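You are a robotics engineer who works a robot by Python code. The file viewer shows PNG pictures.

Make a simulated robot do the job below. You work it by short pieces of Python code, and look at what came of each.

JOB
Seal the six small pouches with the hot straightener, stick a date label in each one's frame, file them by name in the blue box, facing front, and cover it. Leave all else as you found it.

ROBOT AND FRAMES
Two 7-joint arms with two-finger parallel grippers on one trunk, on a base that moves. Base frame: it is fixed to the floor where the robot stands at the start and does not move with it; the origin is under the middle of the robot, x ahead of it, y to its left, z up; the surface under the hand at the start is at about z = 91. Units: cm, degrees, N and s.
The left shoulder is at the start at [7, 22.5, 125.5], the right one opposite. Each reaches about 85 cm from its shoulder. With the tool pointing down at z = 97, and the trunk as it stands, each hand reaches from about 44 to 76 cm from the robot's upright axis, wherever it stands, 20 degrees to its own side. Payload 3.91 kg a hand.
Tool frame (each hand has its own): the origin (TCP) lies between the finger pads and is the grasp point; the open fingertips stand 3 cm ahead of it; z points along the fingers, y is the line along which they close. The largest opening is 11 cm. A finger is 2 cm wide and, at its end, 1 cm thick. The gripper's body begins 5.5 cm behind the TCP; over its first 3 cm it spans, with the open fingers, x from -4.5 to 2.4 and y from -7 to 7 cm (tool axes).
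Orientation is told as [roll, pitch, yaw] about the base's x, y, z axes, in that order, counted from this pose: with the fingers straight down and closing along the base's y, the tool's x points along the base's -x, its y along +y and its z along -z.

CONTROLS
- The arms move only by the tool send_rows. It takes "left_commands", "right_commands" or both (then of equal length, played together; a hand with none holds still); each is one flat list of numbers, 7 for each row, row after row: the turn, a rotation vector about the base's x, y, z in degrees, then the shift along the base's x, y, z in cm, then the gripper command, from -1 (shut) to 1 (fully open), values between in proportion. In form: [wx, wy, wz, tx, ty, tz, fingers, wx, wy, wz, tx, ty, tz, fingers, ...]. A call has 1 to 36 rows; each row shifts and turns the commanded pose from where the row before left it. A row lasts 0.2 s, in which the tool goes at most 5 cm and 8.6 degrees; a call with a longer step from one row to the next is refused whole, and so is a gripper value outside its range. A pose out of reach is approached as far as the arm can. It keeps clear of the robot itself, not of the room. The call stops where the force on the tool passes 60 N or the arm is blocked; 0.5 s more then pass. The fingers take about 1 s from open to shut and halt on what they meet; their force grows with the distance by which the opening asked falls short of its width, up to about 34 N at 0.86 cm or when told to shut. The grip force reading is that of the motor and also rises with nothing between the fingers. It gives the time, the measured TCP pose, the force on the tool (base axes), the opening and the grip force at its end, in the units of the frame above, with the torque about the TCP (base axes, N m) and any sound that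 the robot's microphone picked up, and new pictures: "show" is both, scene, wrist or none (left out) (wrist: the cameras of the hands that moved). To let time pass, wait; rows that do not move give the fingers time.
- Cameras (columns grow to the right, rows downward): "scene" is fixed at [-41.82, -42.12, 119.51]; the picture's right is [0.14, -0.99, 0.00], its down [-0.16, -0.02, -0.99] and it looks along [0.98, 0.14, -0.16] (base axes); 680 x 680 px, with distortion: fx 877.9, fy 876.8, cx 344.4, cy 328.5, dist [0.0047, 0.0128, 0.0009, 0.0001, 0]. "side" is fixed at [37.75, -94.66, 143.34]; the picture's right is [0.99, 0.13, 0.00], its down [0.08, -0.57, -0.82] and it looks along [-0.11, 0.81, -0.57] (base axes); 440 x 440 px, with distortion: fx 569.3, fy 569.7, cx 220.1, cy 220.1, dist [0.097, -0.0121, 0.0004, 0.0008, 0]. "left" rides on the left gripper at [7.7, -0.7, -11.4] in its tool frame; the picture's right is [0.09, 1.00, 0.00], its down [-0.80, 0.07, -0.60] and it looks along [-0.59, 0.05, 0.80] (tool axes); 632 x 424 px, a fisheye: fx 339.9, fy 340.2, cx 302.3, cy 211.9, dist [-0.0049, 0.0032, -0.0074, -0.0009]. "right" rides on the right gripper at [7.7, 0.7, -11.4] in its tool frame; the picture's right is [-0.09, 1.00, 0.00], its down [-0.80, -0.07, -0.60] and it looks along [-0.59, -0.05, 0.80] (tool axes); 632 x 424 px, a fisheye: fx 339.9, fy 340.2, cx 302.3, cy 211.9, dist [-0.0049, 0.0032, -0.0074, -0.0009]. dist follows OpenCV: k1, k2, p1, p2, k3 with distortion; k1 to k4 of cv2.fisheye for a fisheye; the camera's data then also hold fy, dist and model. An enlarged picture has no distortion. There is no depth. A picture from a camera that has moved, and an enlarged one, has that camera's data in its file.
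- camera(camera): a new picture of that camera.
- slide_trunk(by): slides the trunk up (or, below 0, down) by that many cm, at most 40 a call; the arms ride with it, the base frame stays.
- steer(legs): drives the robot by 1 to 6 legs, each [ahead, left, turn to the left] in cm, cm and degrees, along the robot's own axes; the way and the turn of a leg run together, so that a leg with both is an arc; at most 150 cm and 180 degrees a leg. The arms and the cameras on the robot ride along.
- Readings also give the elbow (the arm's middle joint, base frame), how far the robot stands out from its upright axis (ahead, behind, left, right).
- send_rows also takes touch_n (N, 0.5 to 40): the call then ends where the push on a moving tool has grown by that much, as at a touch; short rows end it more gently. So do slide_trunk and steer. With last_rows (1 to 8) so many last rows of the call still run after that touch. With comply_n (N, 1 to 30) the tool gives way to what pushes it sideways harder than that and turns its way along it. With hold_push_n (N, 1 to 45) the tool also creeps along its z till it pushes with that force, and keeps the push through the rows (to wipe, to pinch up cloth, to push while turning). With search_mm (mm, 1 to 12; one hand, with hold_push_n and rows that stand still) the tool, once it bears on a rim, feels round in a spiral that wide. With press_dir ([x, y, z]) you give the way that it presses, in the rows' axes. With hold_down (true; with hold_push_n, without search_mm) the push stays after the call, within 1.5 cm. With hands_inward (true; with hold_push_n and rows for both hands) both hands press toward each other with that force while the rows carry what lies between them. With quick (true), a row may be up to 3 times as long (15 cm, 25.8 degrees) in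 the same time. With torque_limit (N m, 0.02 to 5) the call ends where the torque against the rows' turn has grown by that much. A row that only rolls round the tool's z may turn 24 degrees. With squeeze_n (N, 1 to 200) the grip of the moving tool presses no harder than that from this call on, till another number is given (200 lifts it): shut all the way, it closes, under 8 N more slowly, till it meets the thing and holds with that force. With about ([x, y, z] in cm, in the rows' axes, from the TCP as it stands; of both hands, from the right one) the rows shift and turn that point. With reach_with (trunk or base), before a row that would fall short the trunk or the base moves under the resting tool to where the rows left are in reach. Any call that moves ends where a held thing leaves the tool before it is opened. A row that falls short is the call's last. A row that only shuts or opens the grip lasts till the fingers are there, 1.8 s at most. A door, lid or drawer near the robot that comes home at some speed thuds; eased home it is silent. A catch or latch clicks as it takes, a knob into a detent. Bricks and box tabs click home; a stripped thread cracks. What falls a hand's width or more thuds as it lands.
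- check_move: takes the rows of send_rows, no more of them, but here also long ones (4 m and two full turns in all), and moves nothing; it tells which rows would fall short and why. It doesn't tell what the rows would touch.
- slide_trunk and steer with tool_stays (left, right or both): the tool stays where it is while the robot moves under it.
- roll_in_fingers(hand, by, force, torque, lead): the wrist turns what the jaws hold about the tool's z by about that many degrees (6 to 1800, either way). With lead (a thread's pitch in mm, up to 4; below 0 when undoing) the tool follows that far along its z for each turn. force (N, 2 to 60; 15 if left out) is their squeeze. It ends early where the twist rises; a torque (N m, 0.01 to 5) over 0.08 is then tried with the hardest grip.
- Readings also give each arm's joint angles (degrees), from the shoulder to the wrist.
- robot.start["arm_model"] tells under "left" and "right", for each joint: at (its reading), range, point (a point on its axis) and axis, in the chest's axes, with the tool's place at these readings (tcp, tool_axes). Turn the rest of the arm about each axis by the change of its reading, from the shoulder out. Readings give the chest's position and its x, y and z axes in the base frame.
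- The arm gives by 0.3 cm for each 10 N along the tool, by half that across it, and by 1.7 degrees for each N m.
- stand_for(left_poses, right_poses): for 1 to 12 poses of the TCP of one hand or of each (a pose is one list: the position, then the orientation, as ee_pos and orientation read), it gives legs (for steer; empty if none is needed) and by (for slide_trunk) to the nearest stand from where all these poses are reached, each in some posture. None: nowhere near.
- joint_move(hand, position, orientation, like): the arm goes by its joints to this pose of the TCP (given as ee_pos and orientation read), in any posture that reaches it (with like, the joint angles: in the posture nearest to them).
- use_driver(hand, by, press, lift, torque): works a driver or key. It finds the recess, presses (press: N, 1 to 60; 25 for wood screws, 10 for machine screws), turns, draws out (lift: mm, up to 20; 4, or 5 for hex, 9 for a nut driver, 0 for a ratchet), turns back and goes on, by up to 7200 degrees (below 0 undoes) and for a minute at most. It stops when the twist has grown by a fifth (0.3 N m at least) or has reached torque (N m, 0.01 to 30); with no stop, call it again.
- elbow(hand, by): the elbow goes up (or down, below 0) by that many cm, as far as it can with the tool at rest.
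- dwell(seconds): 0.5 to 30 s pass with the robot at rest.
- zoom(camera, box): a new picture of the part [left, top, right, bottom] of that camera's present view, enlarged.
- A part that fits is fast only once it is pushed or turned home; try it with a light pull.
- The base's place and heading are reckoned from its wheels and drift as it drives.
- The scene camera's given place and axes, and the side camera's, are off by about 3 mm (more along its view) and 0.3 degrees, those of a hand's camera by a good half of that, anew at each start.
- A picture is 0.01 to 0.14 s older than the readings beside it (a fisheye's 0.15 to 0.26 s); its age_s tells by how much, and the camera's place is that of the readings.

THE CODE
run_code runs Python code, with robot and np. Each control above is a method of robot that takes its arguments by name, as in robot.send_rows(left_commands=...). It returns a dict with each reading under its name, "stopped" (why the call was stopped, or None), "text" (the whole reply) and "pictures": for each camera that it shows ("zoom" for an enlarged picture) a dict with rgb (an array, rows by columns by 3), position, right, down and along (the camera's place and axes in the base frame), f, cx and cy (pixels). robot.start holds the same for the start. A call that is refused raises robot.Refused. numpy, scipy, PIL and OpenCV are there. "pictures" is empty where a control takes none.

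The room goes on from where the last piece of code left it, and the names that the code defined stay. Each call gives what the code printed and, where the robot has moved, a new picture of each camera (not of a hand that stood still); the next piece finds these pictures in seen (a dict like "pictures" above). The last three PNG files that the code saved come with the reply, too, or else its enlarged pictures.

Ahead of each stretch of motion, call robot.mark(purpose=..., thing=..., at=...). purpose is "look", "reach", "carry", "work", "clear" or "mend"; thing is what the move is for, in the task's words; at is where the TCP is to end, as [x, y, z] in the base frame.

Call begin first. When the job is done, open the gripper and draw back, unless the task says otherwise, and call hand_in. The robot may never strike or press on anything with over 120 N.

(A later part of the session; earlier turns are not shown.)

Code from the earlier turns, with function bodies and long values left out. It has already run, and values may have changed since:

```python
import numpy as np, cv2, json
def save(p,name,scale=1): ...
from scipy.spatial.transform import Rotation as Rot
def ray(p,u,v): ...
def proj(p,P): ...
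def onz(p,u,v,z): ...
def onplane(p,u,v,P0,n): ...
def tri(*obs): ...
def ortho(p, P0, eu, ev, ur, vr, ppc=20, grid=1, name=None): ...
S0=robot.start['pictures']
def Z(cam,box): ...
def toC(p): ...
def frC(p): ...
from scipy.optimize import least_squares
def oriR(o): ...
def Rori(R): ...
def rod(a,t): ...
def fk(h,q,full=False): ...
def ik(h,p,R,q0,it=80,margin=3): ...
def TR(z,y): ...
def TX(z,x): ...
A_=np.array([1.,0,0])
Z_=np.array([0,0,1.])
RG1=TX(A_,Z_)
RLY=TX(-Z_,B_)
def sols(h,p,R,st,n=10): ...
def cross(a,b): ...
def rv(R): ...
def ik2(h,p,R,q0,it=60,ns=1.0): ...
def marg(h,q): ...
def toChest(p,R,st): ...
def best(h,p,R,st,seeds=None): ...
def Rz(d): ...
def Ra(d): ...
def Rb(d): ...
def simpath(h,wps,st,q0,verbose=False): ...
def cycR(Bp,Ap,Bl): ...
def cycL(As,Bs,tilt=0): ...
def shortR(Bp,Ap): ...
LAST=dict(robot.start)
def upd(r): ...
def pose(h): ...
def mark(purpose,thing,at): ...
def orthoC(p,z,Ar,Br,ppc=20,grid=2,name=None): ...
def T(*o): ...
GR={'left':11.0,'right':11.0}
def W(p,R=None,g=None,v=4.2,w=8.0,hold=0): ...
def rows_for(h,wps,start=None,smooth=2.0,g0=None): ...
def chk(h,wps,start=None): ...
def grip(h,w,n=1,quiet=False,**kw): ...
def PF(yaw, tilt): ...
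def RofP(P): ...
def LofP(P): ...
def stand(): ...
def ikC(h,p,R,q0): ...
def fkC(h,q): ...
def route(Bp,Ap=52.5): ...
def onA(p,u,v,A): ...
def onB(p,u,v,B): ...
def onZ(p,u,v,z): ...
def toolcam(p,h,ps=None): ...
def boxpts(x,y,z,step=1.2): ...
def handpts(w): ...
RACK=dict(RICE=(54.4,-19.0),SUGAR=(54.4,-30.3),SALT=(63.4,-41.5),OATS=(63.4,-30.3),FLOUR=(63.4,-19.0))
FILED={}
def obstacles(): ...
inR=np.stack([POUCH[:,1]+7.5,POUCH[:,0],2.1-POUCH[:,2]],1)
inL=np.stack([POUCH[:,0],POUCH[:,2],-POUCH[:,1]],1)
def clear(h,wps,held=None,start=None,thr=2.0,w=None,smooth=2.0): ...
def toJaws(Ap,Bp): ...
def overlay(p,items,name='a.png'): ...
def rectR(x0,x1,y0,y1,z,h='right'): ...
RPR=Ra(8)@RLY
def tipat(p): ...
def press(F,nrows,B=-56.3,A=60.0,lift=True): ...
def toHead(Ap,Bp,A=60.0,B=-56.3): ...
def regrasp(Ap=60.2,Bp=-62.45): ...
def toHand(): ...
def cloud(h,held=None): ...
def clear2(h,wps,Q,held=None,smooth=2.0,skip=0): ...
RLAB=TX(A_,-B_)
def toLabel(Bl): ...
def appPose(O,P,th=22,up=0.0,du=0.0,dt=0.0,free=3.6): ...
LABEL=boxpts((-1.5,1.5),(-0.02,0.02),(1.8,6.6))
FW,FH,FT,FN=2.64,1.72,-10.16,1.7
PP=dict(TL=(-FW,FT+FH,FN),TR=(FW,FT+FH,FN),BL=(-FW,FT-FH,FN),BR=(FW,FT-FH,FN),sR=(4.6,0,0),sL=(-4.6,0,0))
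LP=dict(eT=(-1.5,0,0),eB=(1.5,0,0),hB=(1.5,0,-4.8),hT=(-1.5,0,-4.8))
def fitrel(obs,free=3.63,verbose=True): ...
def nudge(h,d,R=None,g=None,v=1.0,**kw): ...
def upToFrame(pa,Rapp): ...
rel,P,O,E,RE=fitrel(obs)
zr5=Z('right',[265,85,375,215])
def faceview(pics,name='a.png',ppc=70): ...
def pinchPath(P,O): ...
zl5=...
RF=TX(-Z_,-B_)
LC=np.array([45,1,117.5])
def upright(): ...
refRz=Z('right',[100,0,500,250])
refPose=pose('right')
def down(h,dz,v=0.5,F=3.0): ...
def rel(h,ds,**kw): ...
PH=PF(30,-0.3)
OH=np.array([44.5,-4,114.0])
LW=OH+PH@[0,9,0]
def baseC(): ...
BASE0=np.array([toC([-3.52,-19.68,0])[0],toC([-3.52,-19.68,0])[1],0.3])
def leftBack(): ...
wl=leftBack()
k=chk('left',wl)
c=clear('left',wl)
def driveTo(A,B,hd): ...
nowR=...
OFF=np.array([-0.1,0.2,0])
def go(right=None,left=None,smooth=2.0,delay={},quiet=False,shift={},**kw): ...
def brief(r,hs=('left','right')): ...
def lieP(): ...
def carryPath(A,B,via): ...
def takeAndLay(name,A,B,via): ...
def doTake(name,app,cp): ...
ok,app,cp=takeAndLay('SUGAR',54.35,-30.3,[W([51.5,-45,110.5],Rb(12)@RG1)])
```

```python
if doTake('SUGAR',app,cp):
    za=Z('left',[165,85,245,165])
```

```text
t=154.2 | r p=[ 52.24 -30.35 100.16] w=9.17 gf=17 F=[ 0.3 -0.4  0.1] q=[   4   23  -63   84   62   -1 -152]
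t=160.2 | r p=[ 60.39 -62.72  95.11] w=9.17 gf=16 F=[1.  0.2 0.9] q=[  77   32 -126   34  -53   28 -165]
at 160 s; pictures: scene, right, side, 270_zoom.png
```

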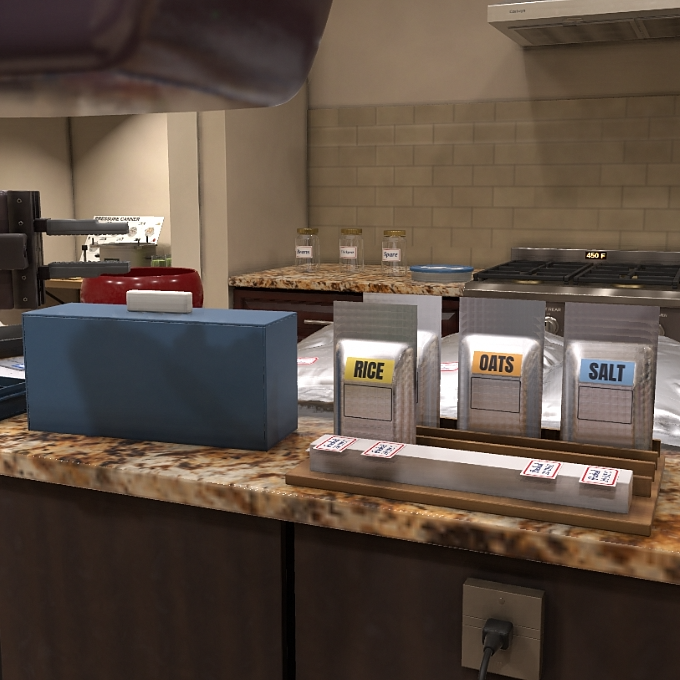

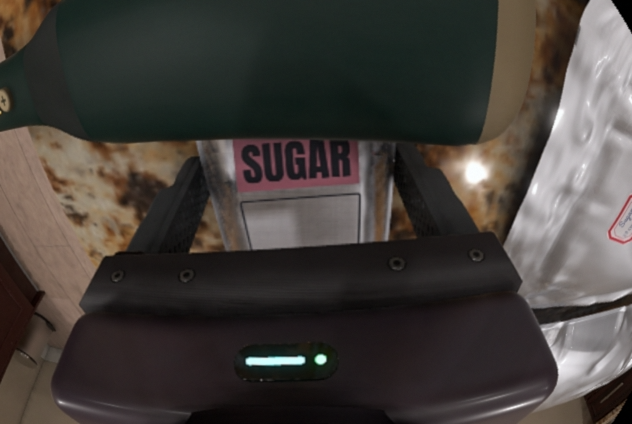

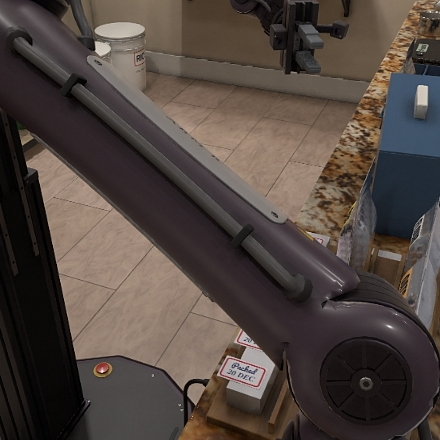

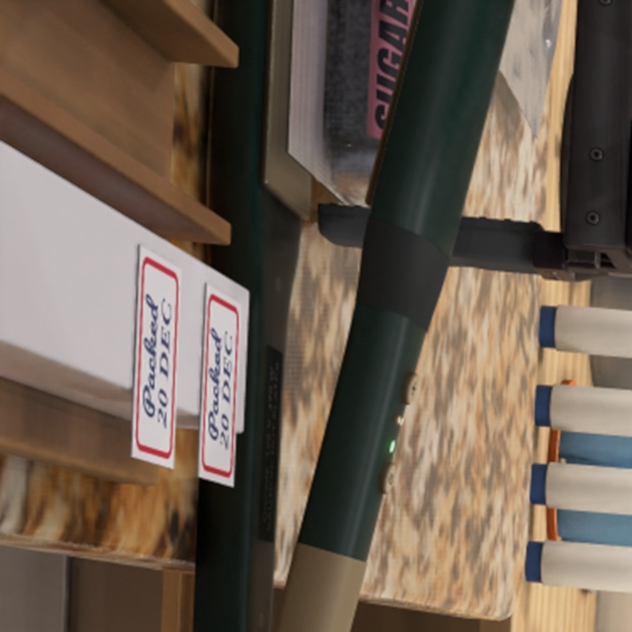

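```python
def sealAndBring(name,off,xtop=7.5,hold=23):
    Ap,Bp,_=pose('right')[0]; A=60.0+off[0]; B=-56.4+off[1]
    HP=OH+PH@[0,-xtop,2.1]
    back=[W([Ap,Bp-0.5,95.6],RLY,v=1),W([60.3,-68.9+off[1],96.3],RLY,v=3),W([59.5,-68.5,106],RLY),W([55,-55,116],Rz(8)@RLY),W(HP+[2,-7,0.6],Rz(-3)@RofP(PH)),W(HP,RofP(PH),v=3)]
    k=chk('right',back); c=clear('right',back[1:],inR,start=(np.array([60.3,-68.9+off[1],96.3]),RLY),w=9.2); print(k,c)
    if 'every' not in k: return False
    mark('clear',name+' pouch',[Ap,Bp,99.5]); grip('right',11,quiet=True,squeeze_n=200)
    mark('reach','straightener',tipat([A,B,99.3]))
    go(right=[W([Ap,Bp,99.5],RLY,g=11,v=3.5),W([Ap-0.1,Bp+0.7,104.3],RLY,g=0,v=3),W(tipat([A,B,101.3]),RPR,v=2.0),W(tipat([A,B,99.3]),RPR,v=1.5)],smooth=1.5,quiet=True)
    mark('work','straightener',tipat([A+0.5,B,95.0]))
    go(right=[W(tipat([A+0.5,B,95.3]),RPR,v=1.3)],smooth=1,quiet=True)
    r=upd(robot.send_rows(right_commands=[0,0,0,0,0,0,-1]*hold,hold_push_n=18)); brief(r,['right'])
    mark('reach',name+' pouch',[Ap,Bp,94.9])
    go(right=[W(tipat([A,B,100.9]),RPR,g=0,v=3),W([Ap,Bp-0.3,103.4],RLY,g=11,v=2.0),W([Ap,Bp,100],RLY,v=1.4),W([Ap,Bp,94.95],RLY,v=2.2)],smooth=1.5,shift={'right':np.array([0.15,0.25,-0.87])},quiet=True)
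    mark('work',name+' pouch',[Ap,Bp,94.9]); grip('right',0,squeeze_n=18)
    if not 9.0<LAST['right_grip_width']<9.35: print('odd grip'); return False
    mark('carry',name+' pouch',HP)
    go(right=back,smooth=1.5); return True
OFF=np.array([-0.15,0.45,0])
if sealAndBring('SUGAR',OFF,7.9):
    za=Z('left',[230,60,390,260]); zb=Z('right',[160,0,420,160])
```

```text
every row is in reach (20, {('held', 'head'): (1.6, 2)})
['heard: click']
t=170.7 | r p=[ 60.35 -56.06  98.14] w=0.00 gf=24 F=[-1.8 -3.6 16.9] q=[  82   36 -121   47  -56   26 -161]
t=175.6 | r p=[ 60.33 -63.01  94.8 ] w=9.15 gf=17 F=[-0.5 -0.2  0.3] q=[  77   32 -127   32  -53   29 -165]
t=180.7 | r p=[ 48.2  -10.71 116.27] w=9.15 gf=17 F=[ 0.2 -0.1 -2. ] q=[ 109   -5 -112   80  -69   22 -124]
at 181 s; pictures: scene, right, side, 280_zoom.png, 281_zoom.png
```

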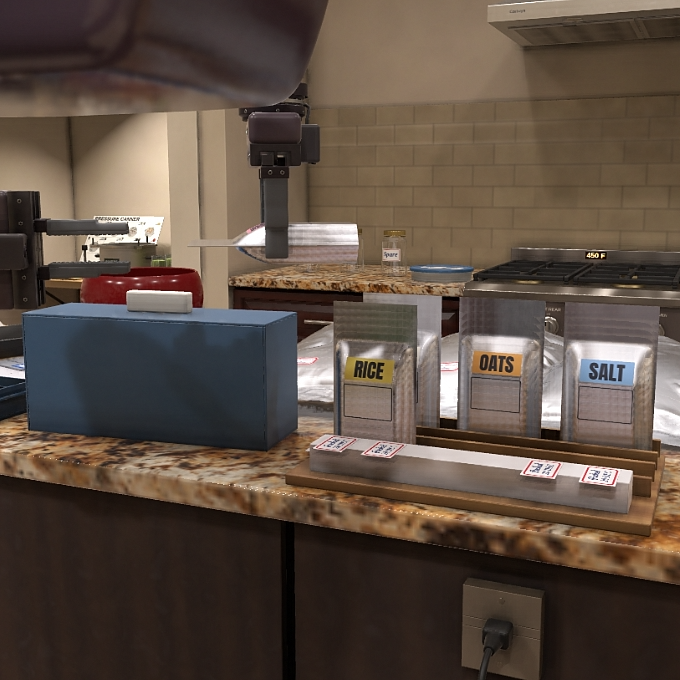

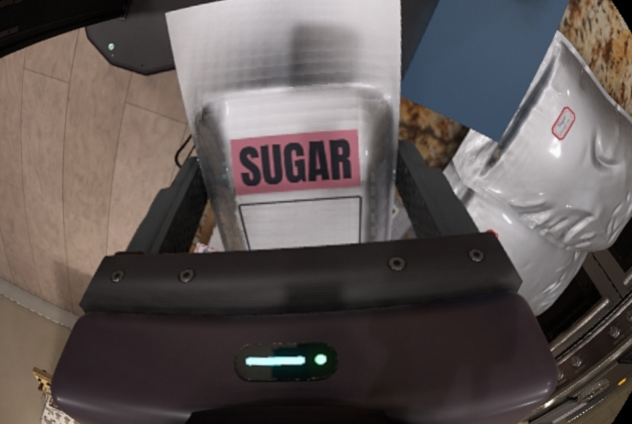

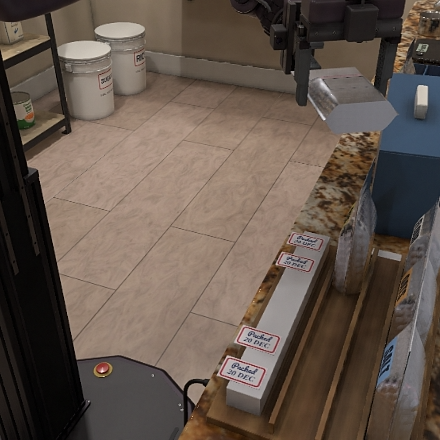

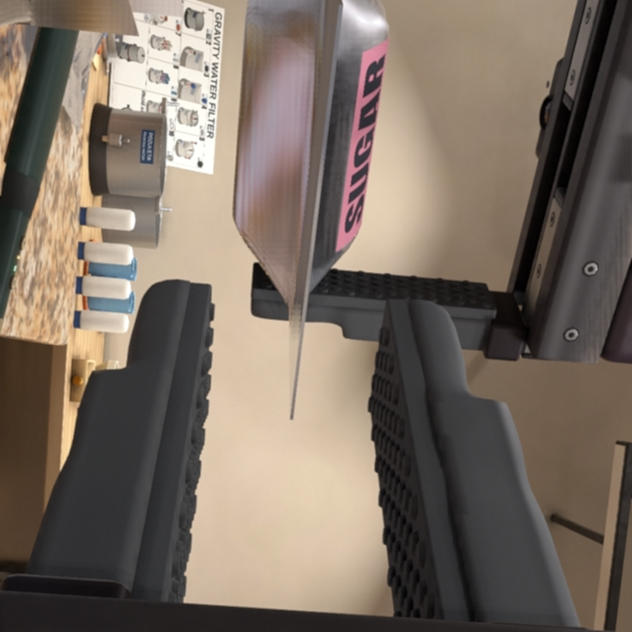

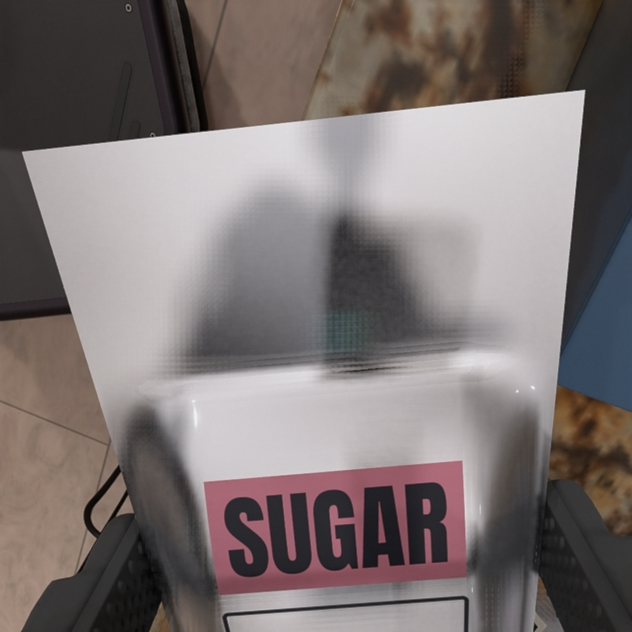

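```python
def handover(name,za,uvS,zb,uvTL,uvTR):
    tl=toolcam(za,'left'); s=onplane(tl,*uvS,[-4.6,0,0],A_); tr=toolcam(zb,'right')
    a,b=onplane(tr,*uvTL,[0,0,2.1],Z_),onplane(tr,*uvTR,[0,0,2.1],Z_)
    pR,RR=pose('right'); pL,RL=pose('left'); kin=RL.T@(pR+RR@[(a[0]+b[0])/2,0,2.1]-pL)
    print('L cam',s,'R cam',a,b,'kin',kin)
    d=np.array([kin[0]-0.15,0.6*(s[1]-0.08)+0.4*kin[1],0.5*(kin[2]+s[2])-0.05]); tgt=pL+RL@d; print('move',d)
    if abs(d[0])>1 or abs(d[1])>0.9 or abs(d[2]-9)>1.5: return False
    mark('reach',name+' pouch',tgt); go(left=[W(tgt,LofP(PH),g=2.0,v=2.8)],quiet=True)
    mark('work',name+' pouch',tgt); r=grip('left',0,squeeze_n=200,quiet=True); brief(r)
    if LAST['left_gripper_force']<30: return False
    mark('clear',name+' pouch',pR+[0,0,6]); r=grip('right',11,squeeze_n=200,quiet=True); return True
def toLabel(Bl,off):
    p0,R=pose('right')
    return [W(p0+PH@[0,-1,6.5],R,g=11,v=3),W([46,-34,120],Rz(55)@Rb(80)@RG1,g=11),W([43,-38,108],Rz(20)@Rb(45)@Ra(10)@RG1,g=2.0),W([39,(Bl-33)/2,99],Rb(10)@Ra(65)@RG1),W(np.array([39.6,Bl,95.0])+off,RLAB,v=2.5),W(np.array([41.3,Bl,95.0])+off,RLAB,v=1.2,hold=1)]
if handover('SUGAR',za,(292,418),zb,(22,152),(585,90)):
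    wp=toLabel(-37.7,OFF); pa,Rapp=appPose(OH,PH,th=20,up=0.9)
    back=[W([43.2,-37.5,95.1]),W([42,-37.5,99]),W([39,-28,111],Rz(15)@Rb(10)@RLAB),W(pa+[-3,-2,2],Rapp),W(pa,Rapp)]
    print(chk('right',wp+back),clear('right',wp,thr=1.2),min(clear2('right',wp,cloud('left',inL))[3:]))
```

```text
L cam [-4.6   0.51  8.03] R cam [ 7.95 -4.7   2.1 ] [7.95 4.35 2.1 ] kin [-0.62  0.09  9.15]
move [-0.77  0.29  8.54]
t=183.1 | l p=[ 43.73  -3.36 114.53] w=0.11 gf=34 F=[-0.4 -0.4 -0.4] q=[  65   76 -121  114   36   30  -30] | r p=[ 48.23 -10.66 116.43] w=9.15 gf=17 F=[-0.5 -0.  -2.6] q=[ 109   -5 -112   80  -69   22 -124]
right hand would fall short: row 10 (row 10: the arm would meet the robot's body; short by 6.8 cm and 7.0 degrees; another posture of the arm reaches the last pose; with reach_with the robot looks for a place from which the rows are in reach) (35, {('fing', 'rack'): (0.0, 33), ('fing', 'bar'): (0.9, 33)}) 2.8
at 185 s; pictures: scene, right, left, side
```

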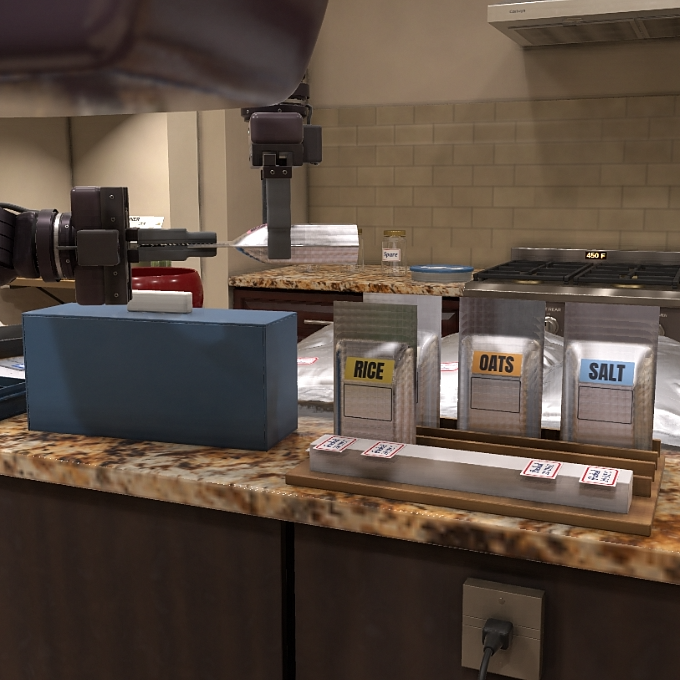

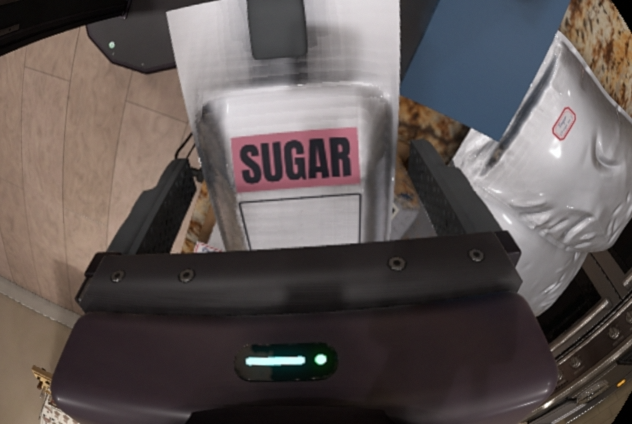

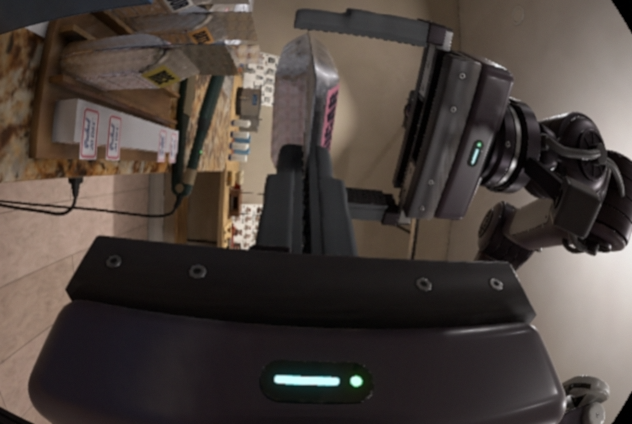

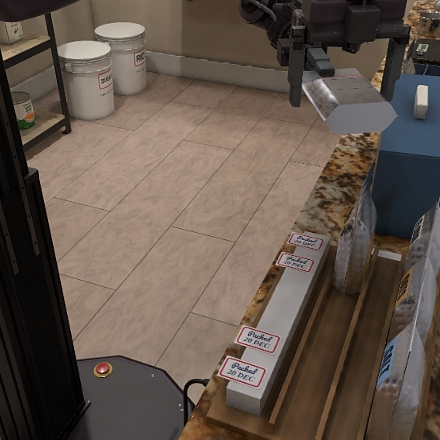

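```python
O2=np.array([45.6,4.6,113.5])
def goLabel(Bl):
    wp=toLabel(Bl,OFF); wl=[W(O2,LofP(PH),v=2.0)]; pa,Rapp=appPose(O2,PH,th=20,up=0.9)
    back=[W([43.2,Bl,95.1]),W([42,Bl,99]),W([40,-22,112],Rz(15)@Rb(10)@RLAB),W(pa+[-3.5,-2,2.5],Rapp),W(pa,Rapp)]
    k1=chk('right',wp+back); k2=chk('left',wl); print(k1,k2)
    if 'every' in k1 and 'every' in k2:
        mark('reach','date label',wp[-1]['p']); go(right=wp,left=wl,delay={'left':6}); return True
def sideBox(P,half=50):
    u,v=proj(S0['side'],frC(P)); u=int(np.clip(u,half,440-half)); v=int(np.clip(v,half,440-half)); return Z('side',[u-half,v-half,u+half,v+half])
if goLabel(-37.7):
    za=Z('right',[240,80,360,220]); zb=sideBox([45.5,-37.5,95])
```

```text
right hand would fall short: row 10 (row 10: the arm would meet the robot's body; short by 8.1 cm and 8.0 degrees; another posture of the arm reaches the last pose; with reach_with the robot looks for a place from which the rows are in reach) every row is in reach
at 185 s; pictures: scene, side
```

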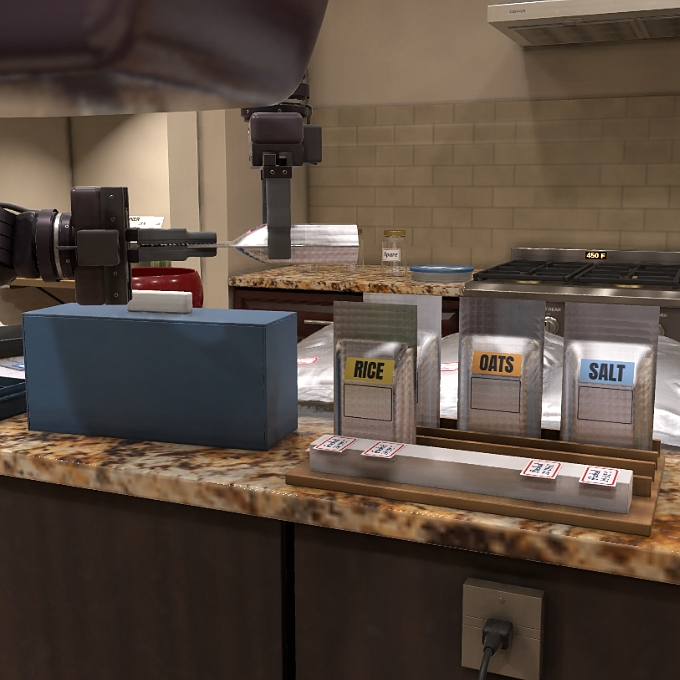

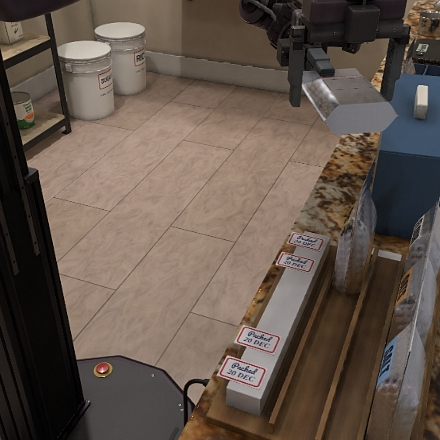

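```python
def goLabel(Bl):
    wp=toLabel(Bl,OFF); wl=[W(O2,LofP(PH),v=2.0)]
    k1=chk('right',wp+[W([43.2,Bl,95.1]),W([42,Bl,99])]); k2=chk('left',wl); print(k1,k2)
    if 'every' in k1 and 'every' in k2:
        mark('reach','date label',wp[-1]['p']); go(right=wp,left=wl,delay={'left':6}); return True
if goLabel(-37.7):
    za=Z('right',[240,80,360,220]); zb=sideBox([45.5,-37.5,95])
```

```text
every row is in reach every row is in reach
t=192.3 | r p=[ 41.21 -37.1   95.33] w=2.00 gf=0 F=[ 0.3  0.1 -0.4] q=[ -5  32 -71  83  75   6 -50] | l p=[ 45.64   4.66 113.3 ] w=0.11 gf=34 F=[-0.4  0.2 -0.6] q=[  63   79 -118  103   40   41  -21]
at 192 s; pictures: scene, right, left, side, 294_zoom.png, 295_zoom.png
```

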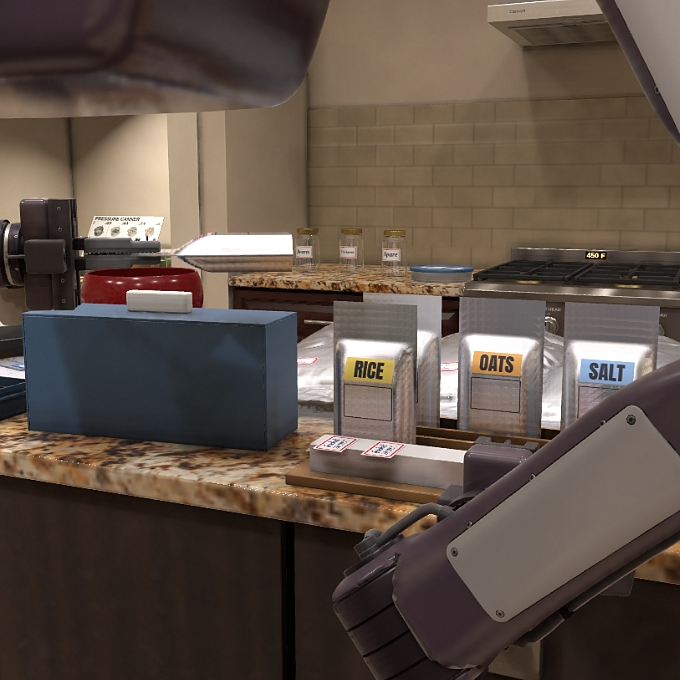

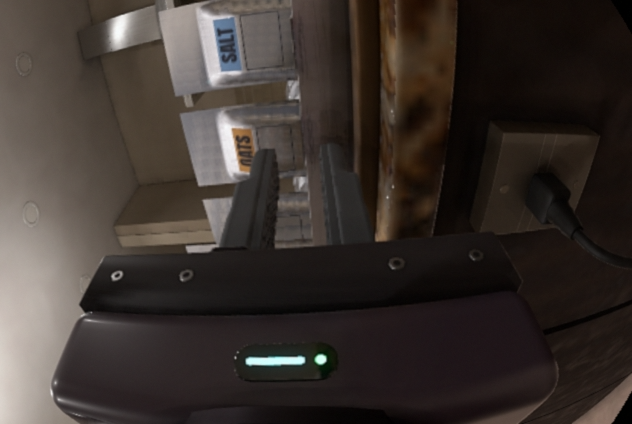

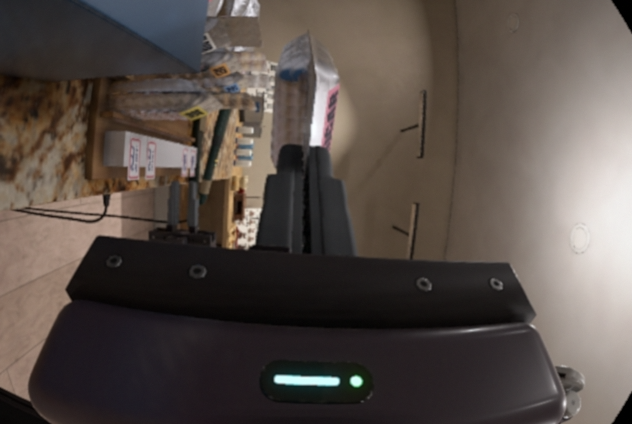

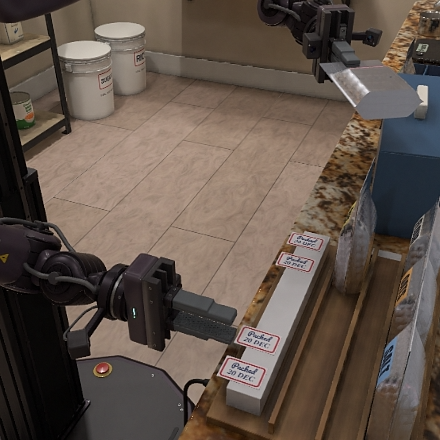

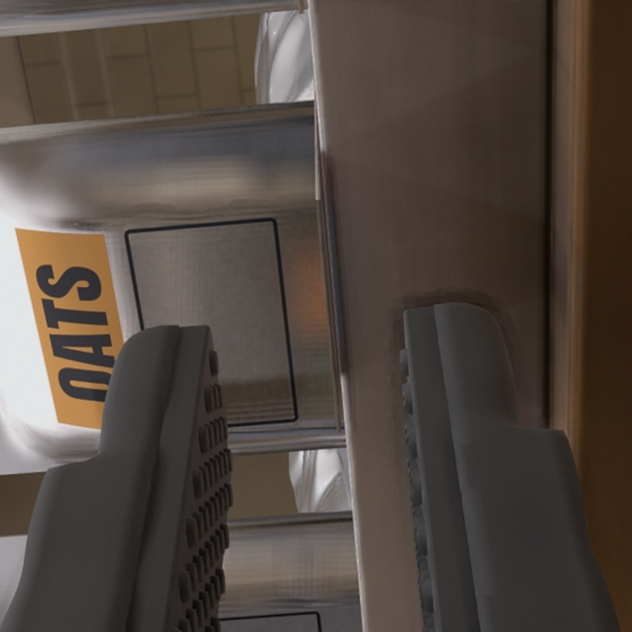

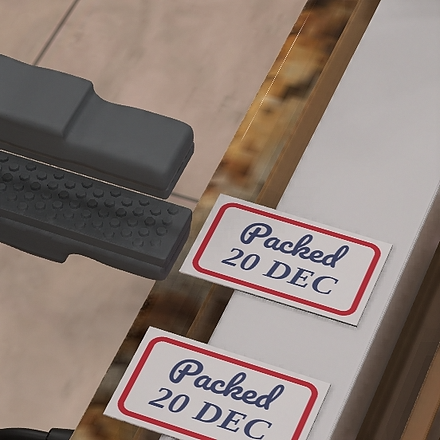

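```python
def pinchLabel(za,uvLab,uvTips,zb,uvF,uvL):
    t=toolcam(za,'right'); yc=np.mean([onplane(t,*uv,[1,0,0],A_)[1] for uv in uvTips]); yl=np.mean([onplane(t,*uv,[0,0,3.8],Z_)[1] for uv in uvLab]); dz=-(yl-yc)
    zl=94.88; zf=zl-dz-LAST['right_grip_width']/2-0.1
    f=np.mean([onZ(zb,*uv,zf) for uv in uvF],0); l=np.mean([onZ(zb,*uv,zl) for uv in uvL],0)
    d=np.array([l[0]-f[0]+1.15,l[1]-f[1],dz+0.04]); print('step',d)
    if not(1.2<d[0]<2.8 and abs(d[1])<0.9 and abs(d[2])<0.7): return False
    mark('reach','date label',pose('right')[0]+d)
    rel('right',[d*[0.4,0.7,0.7],d*[0.4,0.3,0.3],d*[0.2,0,0]])
    mark('work','date label',pose('right')[0]); r=grip('right',0,squeeze_n=200); return LAST['right_gripper_force']>28
def toFrame(ztop,xoff=0.0,up=0.9):
    global pa,Rapp
    pL,RL=pose('left'); Pm=np.stack([RL[:,0],-RL[:,2],RL[:,1]],1); Oest=pL+Pm@[0.33+xoff,-ztop,0]
    pa,Rapp=appPose(Oest,PH,th=20,up=up,du=0.15,dt=0.3)
    wp=upToFrame(pa,Rapp); held=inL+[xoff,0,ztop]
    c2=clear2('right',wp,cloud('left',held),LABEL,smooth=1.5); k=chk('right',wp); print(min(c2[:-2]),k)
    if 'every' in k and min(c2[:-2])>1.0:
        mark('carry','date label',pa); go(right=wp+[W(pa,Rapp,hold=1)],smooth=1.5); return True
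def frameViews():
    global za,zl5,zr5
    za=Z('side',[335,40,410,115]); zl5=Z('left',[290,60,380,150]); zr5=Z('right',[275,85,385,215])
if pinchLabel(za,[(318,198),(339,430)],[(209,326),(404,310)],zb,[(191,209),(165,262)],[(220,195),(178,270)]):
    if toFrame(0.55): frameViews()
```

```text
step [ 1.92 -0.48 -0.16]
t=194.0 | r p=[ 43.16 -37.61  95.09] w=0.02 gf=30 F=[ 0.2  1.  -0.4] q=[ -6  32 -66  82  71   7 -51]
1.8 every row is in reach
t=198.0 | r p=[ 47.99  -6.   118.16] w=0.02 gf=30 F=[-0.4 -0.5  0.3] q=[ 17  10 -68 113  40 -48 -88]
at 198 s; pictures: scene, right, side, 301_zoom.png, 302_zoom.png, 303_zoom.png
```

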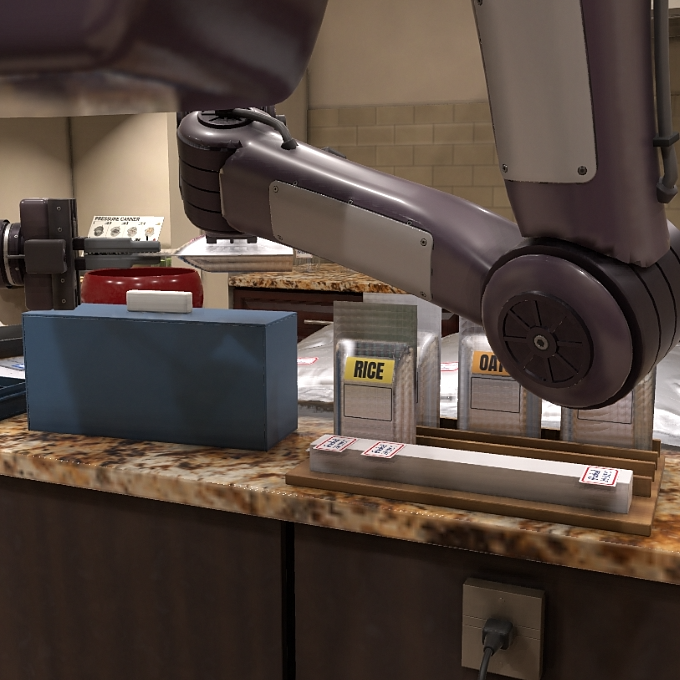

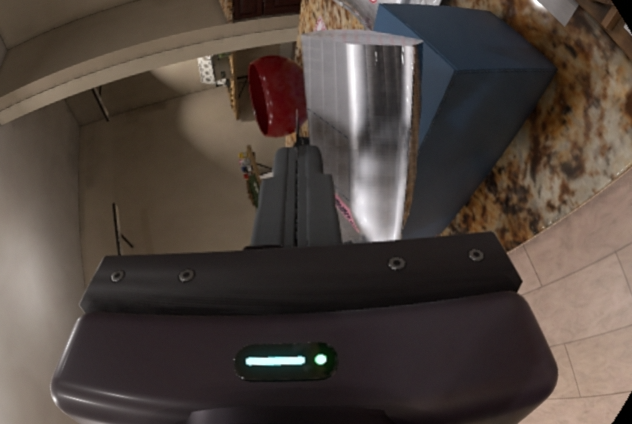

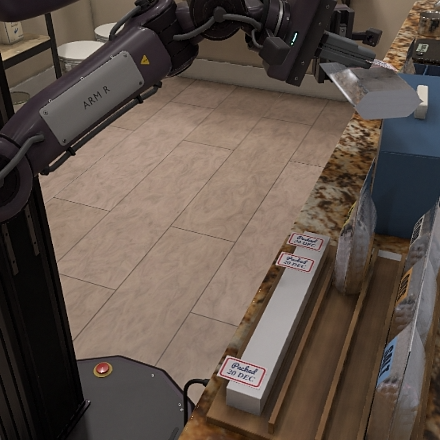

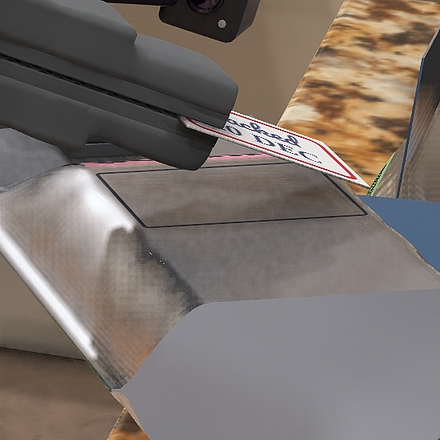

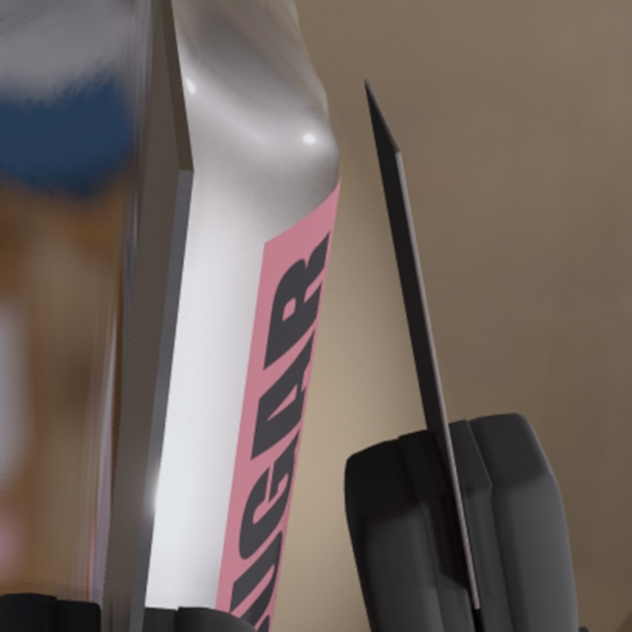

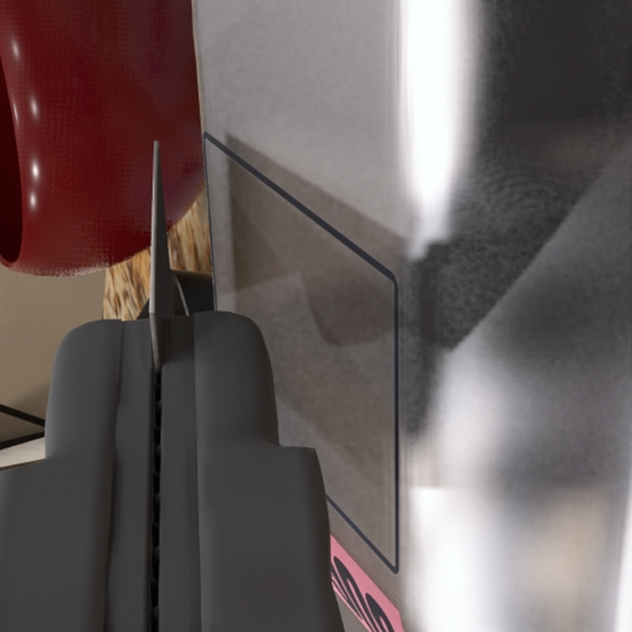

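```python
def fitrel(obs,ztop,free=3.63):
    pL,RL=pose('left'); pR,RR=pose('right')
    P0=np.stack([RL[:,0],-RL[:,2],RL[:,1]],1); O0=pL+P0@[0.25,-ztop,0]; E0=pR+RR@[0,0,3+free]
    cams=['side','right','left']; cs=dict(side=0.5,right=0.15,left=0.15)
    def unpack(x):
        return O0+P0@x[0:3],P0@Rot.from_rotvec(np.radians(x[3:6])).as_matrix(),E0+RR@x[6:9],RR@Rot.from_rotvec(np.radians(x[9:12])).as_matrix()
    def res(x):
        O,P,E,RE=unpack(x); out=[]
        for pic,cam,name,uv in obs:
            X=O+P@PP[name] if name in PP else E+RE@LP[name]
            o,d=ray(pic,*uv); o=toC(o)+x[12+3*cams.index(cam):15+3*cams.index(cam)]; d=toC(d)
            out+=list(np.cross(X-o,d)/0.035)
        out+=list(x[0:3]/[0.3,0.4,0.12])+list(x[3:6]/1.2)+list(x[6:9]/[0.15,0.1,0.15])+list(x[9:12]/[0.5,1.0,0.5])
        for i,c in enumerate(cams): out+=list(x[12+3*i:15+3*i]/cs[c])
        return np.array(out)
    s=least_squares(res,np.zeros(21)); O,P,E,RE=unpack(s.x)
    rel_=P.T@(E-O)-[2.4,FT,FN]; Rr=P.T@RE
    yaw=np.degrees(np.arctan2(Rr[0,0],-Rr[1,0])); roll=np.degrees(np.arcsin(Rr[2,0]))
    rs=[float(np.linalg.norm(s.fun[3*i:3*i+3])*0.035) for i in range(len(obs))]
    print('end-target',rel_,'yaw %.1f roll %.1f pitch %.1f'%(yaw,roll,np.degrees(np.arcsin(-Rr[2,2]))),'pouch',s.x[:6],'normal',P[:,2],'maxres %.2f'%max(rs))
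    return rel_,P,O,yaw,max(rs)
def setDown(obs,ztop,aim=(0.15,0.0)):
    global P,O,za,zr5
    e,P,O,yaw,mr=fitrel(obs,ztop)
    if mr>0.12 or abs(e[0])>1 or abs(e[1])>1.2 or not 0.2<e[2]<1.6 or abs(yaw)>2.5: print('not moving'); return False
    lat=P@[aim[0]-e[0],aim[1]-e[1],0]; n=P[:,2]; dn=e[2]+0.12
    mark('work','date label',pose('right')[0]+lat-n*dn)
    r=rel('right',[lat-n*(dn-0.45)*0.7,-n*((dn-0.45)*0.3+0.2),-n*0.25,[0,0,0]]); brief(r,['right'])
    za=Z('side',[335,40,410,115]); zr5=Z('right',[275,85,385,215]); return True
obs=[(za,'side','TL',(95,174)),(za,'side','BL',(145,227)),(za,'side','BR',(369,214)),(za,'side','eT',(323,143)),(za,'side','eB',(370,187)),(za,'side','hB',(185,126)),
 (zr5,'right','BR',(205,131)),(zr5,'right','BL',(398,281)),(zr5,'right','TL',(398,575)),(zr5,'right','eB',(156,141)),(zr5,'right','hB',(152,313)),
 (zl5,'left','eT',(399,152)),(zl5,'left','eB',(365,80)),(zl5,'left','hT',(477,608)),(zl5,'left','sR',(185,171))]
setDown(obs,0.55)
```

```text
end-target [ 0.14 -0.29  0.68] yaw -1.4 roll -0.5 pitch 19.5 pouch [ 0.09  0.49  0.01 -0.69  0.56  0.68] normal [-0.    0.02  1.  ] maxres 0.05
t=198.9 | r p=[ 47.76  -5.76 117.23] w=0.02 gf=30 F=[0.2 0.6 0.5] q=[ 17  10 -69 112  41 -46 -87]
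at 199 s; pictures: scene, right, side, 306_zoom.png, 307_zoom.png
```

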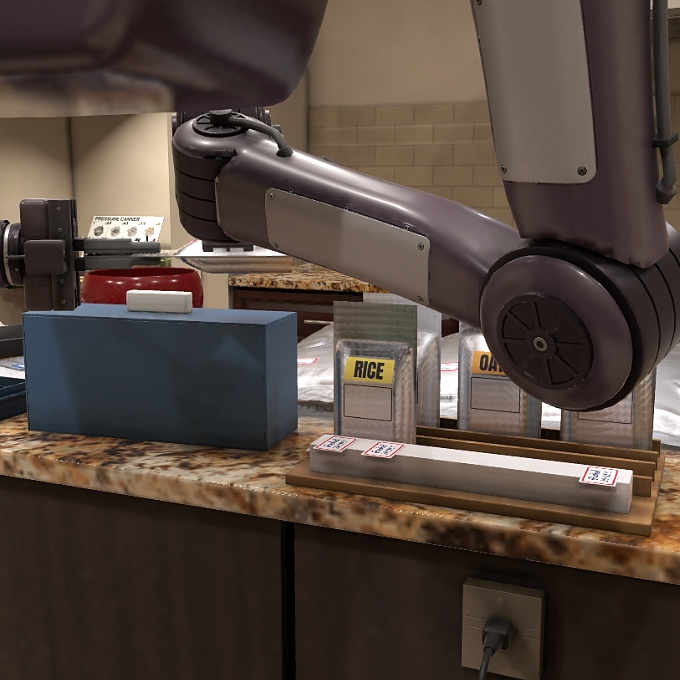

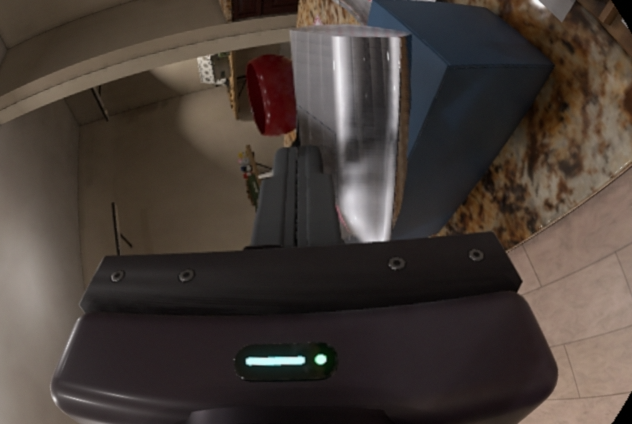

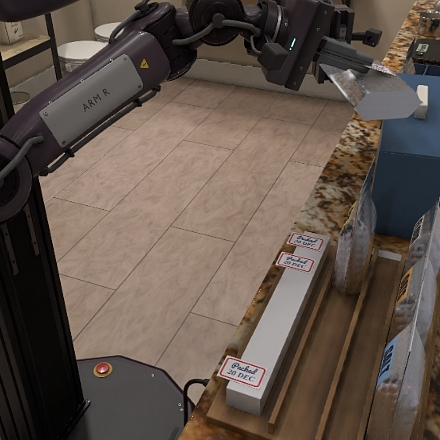

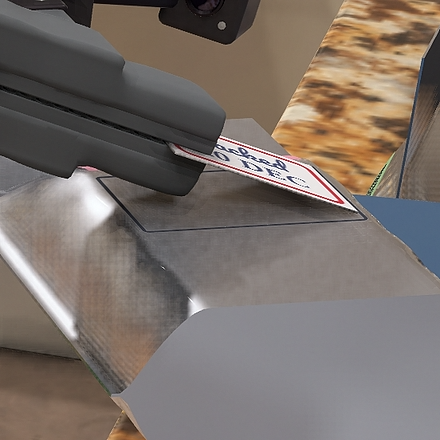

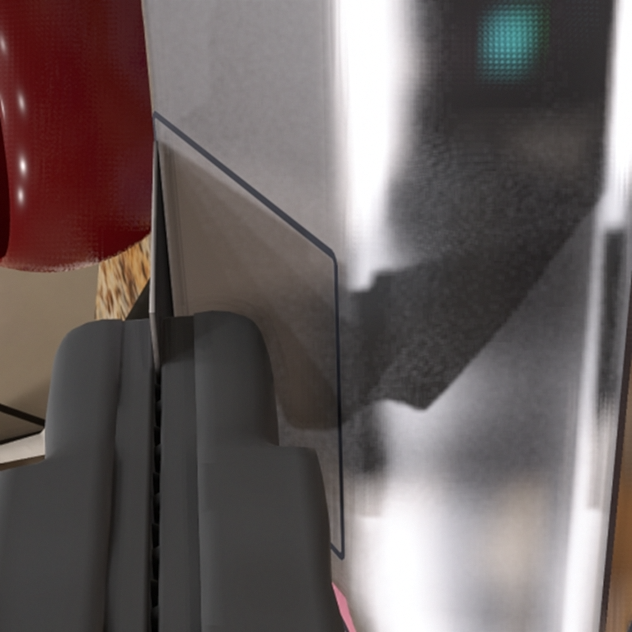

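```python
def letLabel(dt=0.0,du=0.0):
    global za
    mark('clear','date label',pose('right')[0]+P@[-1.7,0,0.2])
    rel('right',[P@[du,dt,0.06]]) if (dt or du) else None
    GR['right']=0.6; rel('right',[P@[0,0,0.1],P@[0,0,0.08],[0,0,0]]+[P@[-0.42,0,0]]*4+[[0,0,0]]*2)
    za=Z('side',[335,40,410,115]); faceview2(za)
def faceview2(pic,name='a.png'):
    save(ortho(pic,frC(O+P@[0,FT,FN]),frC(P[:,0]),frC(P[:,1]),(-4,4),(-3.2,3.2),ppc=70,grid=0),name)
letLabel(dt=-0.12)
```

```text
at 202 s; pictures: scene, right, side, a.png
```

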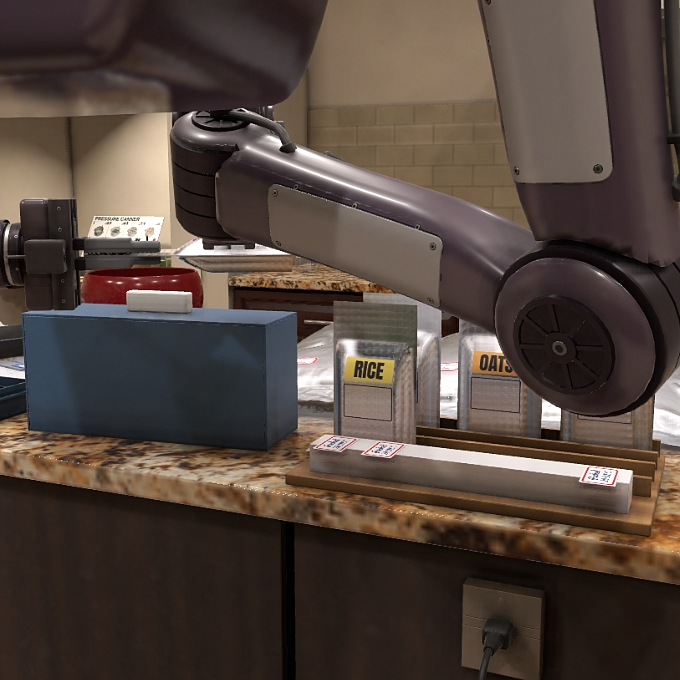

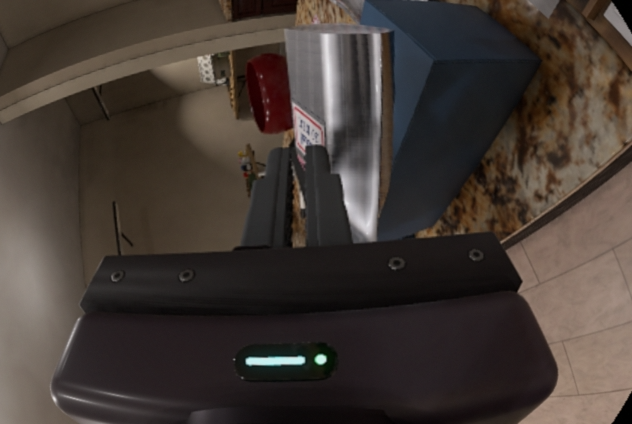

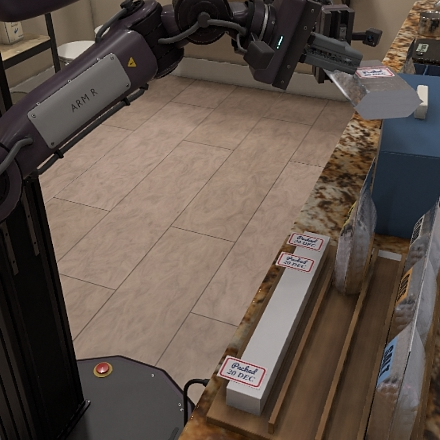

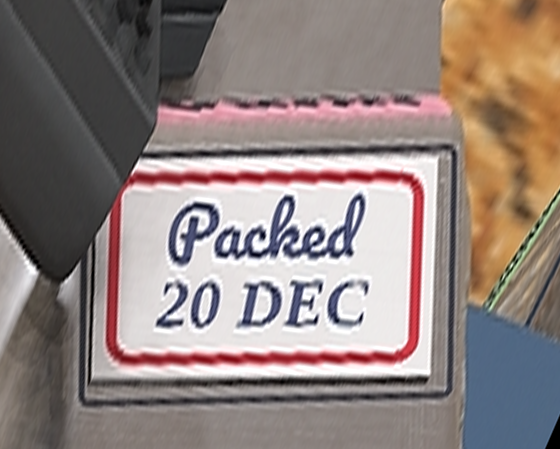

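```python
def pressLabel():
    Fc=O+P@[0,FT,-0.15]; Rp=TX(P[:,0],-P[:,1]); p0,R0r=pose('right')
    w=[W(p0+P@[-3.2,0,0.1],R0r,g=GR['right'],v=2),W(Fc+P@[-9.5,0,0.6],Rot.from_rotvec(0.7*rv(Rp@R0r.T)).as_matrix()@R0r,g=6.0,v=1.3,w=4.5),W(Fc+P@[-8.8,0,0],Rp,v=0.5),W(Fc+P@[-0.9,0,0],Rp,v=2.5)]
    k=chk('right',w)
    if 'every' not in k: print(k); return False
    mark('reach','date label',w[-1]['p']); go(right=w,smooth=1,quiet=True)
    mark('work','date label',w[-1]['p']); grip('right',0,squeeze_n=20,quiet=True); r=grip('right',0,n=4); brief(r,['left'])
    mark('clear','date label',w[-1]['p']+Rp@[0,0,-8.5]); grip('right',6.0,squeeze_n=200,quiet=True); return True
def heldL(ztop): return np.vstack([inL+[0,0,ztop],inL+[0,0,ztop+0.4]])
def leaveAndUpright(nextName,preB,ztop,preA=43.0):
    p0,Rp=pose('right')
    wr=[W(p0+Rp@[0,0,-8.5],Rp,v=3.5),W([39,min(-18,preB+6),107],Rz(15)@Ra(55)@RG1,g=10.3),W([preA,preB,101.3],RG1)]
    wl=[W([45,4,118],LofP(PF(20,30))),W([44.5,3,121],LofP(PF(-15,55))),W([44.5,2,121],LofP(PF(-55,75))),W(LC,RF)]
    k1=chk('right',wr); k2=chk('left',wl); c=clear('left',wl,heldL(ztop),w=0.1,thr=2.5); print(k1,k2,clear('right',wr),c)
    if 'every' in k1 and 'every' in k2 and all(v[0]>1.0 for v in c[1].values()):
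        mark('carry',nextName+' pouch',LC); go(right=wr,left=wl,delay={'left':4}); return True
if pressLabel():
    if leaveAndUpright('SUGAR',-18.8,0.1):
        zs=Z('side',[310,20,420,130])
        mark('carry','SUGAR pouch',LC+[0,43,0]); driveTo(BASE0[0],24,BASE0[2])
        zb1=Z('left',[140,0,330,250])
```

```text
t=206.9 | r p=[ 50.5   -4.44 113.37] w=3.77 gf=18 F=[-1.7 -0.2  0.4] q=[ 18  11 -73  95  40 -13 -75]
t=206.9 | l p=[ 45.7    4.57 113.27] w=0.11 gf=33 F=[0.8 0.5 0.2] q=[  62   79 -118  103   40   41  -21]
every row is in reach every row is in reach (17, {}) (22, {})
t=213.5 | r p=[ 42.78 -18.75 101.14] w=10.27 gf=0 F=[-0.5  0.3 -0.1] q=[  -3    8  -72   81   74    6 -164] | l p=[ 44.99   0.93 117.74] w=0.11 gf=34 F=[ 0.9 -0.3 -2.4] q=[ 123   43 -127  116  -68   16 -113]
stop None base (array([ 1.66, 23.77]), 1.5)
at 217 s; pictures: scene, right, left, side, 321_zoom.png, 324_zoom.png
```

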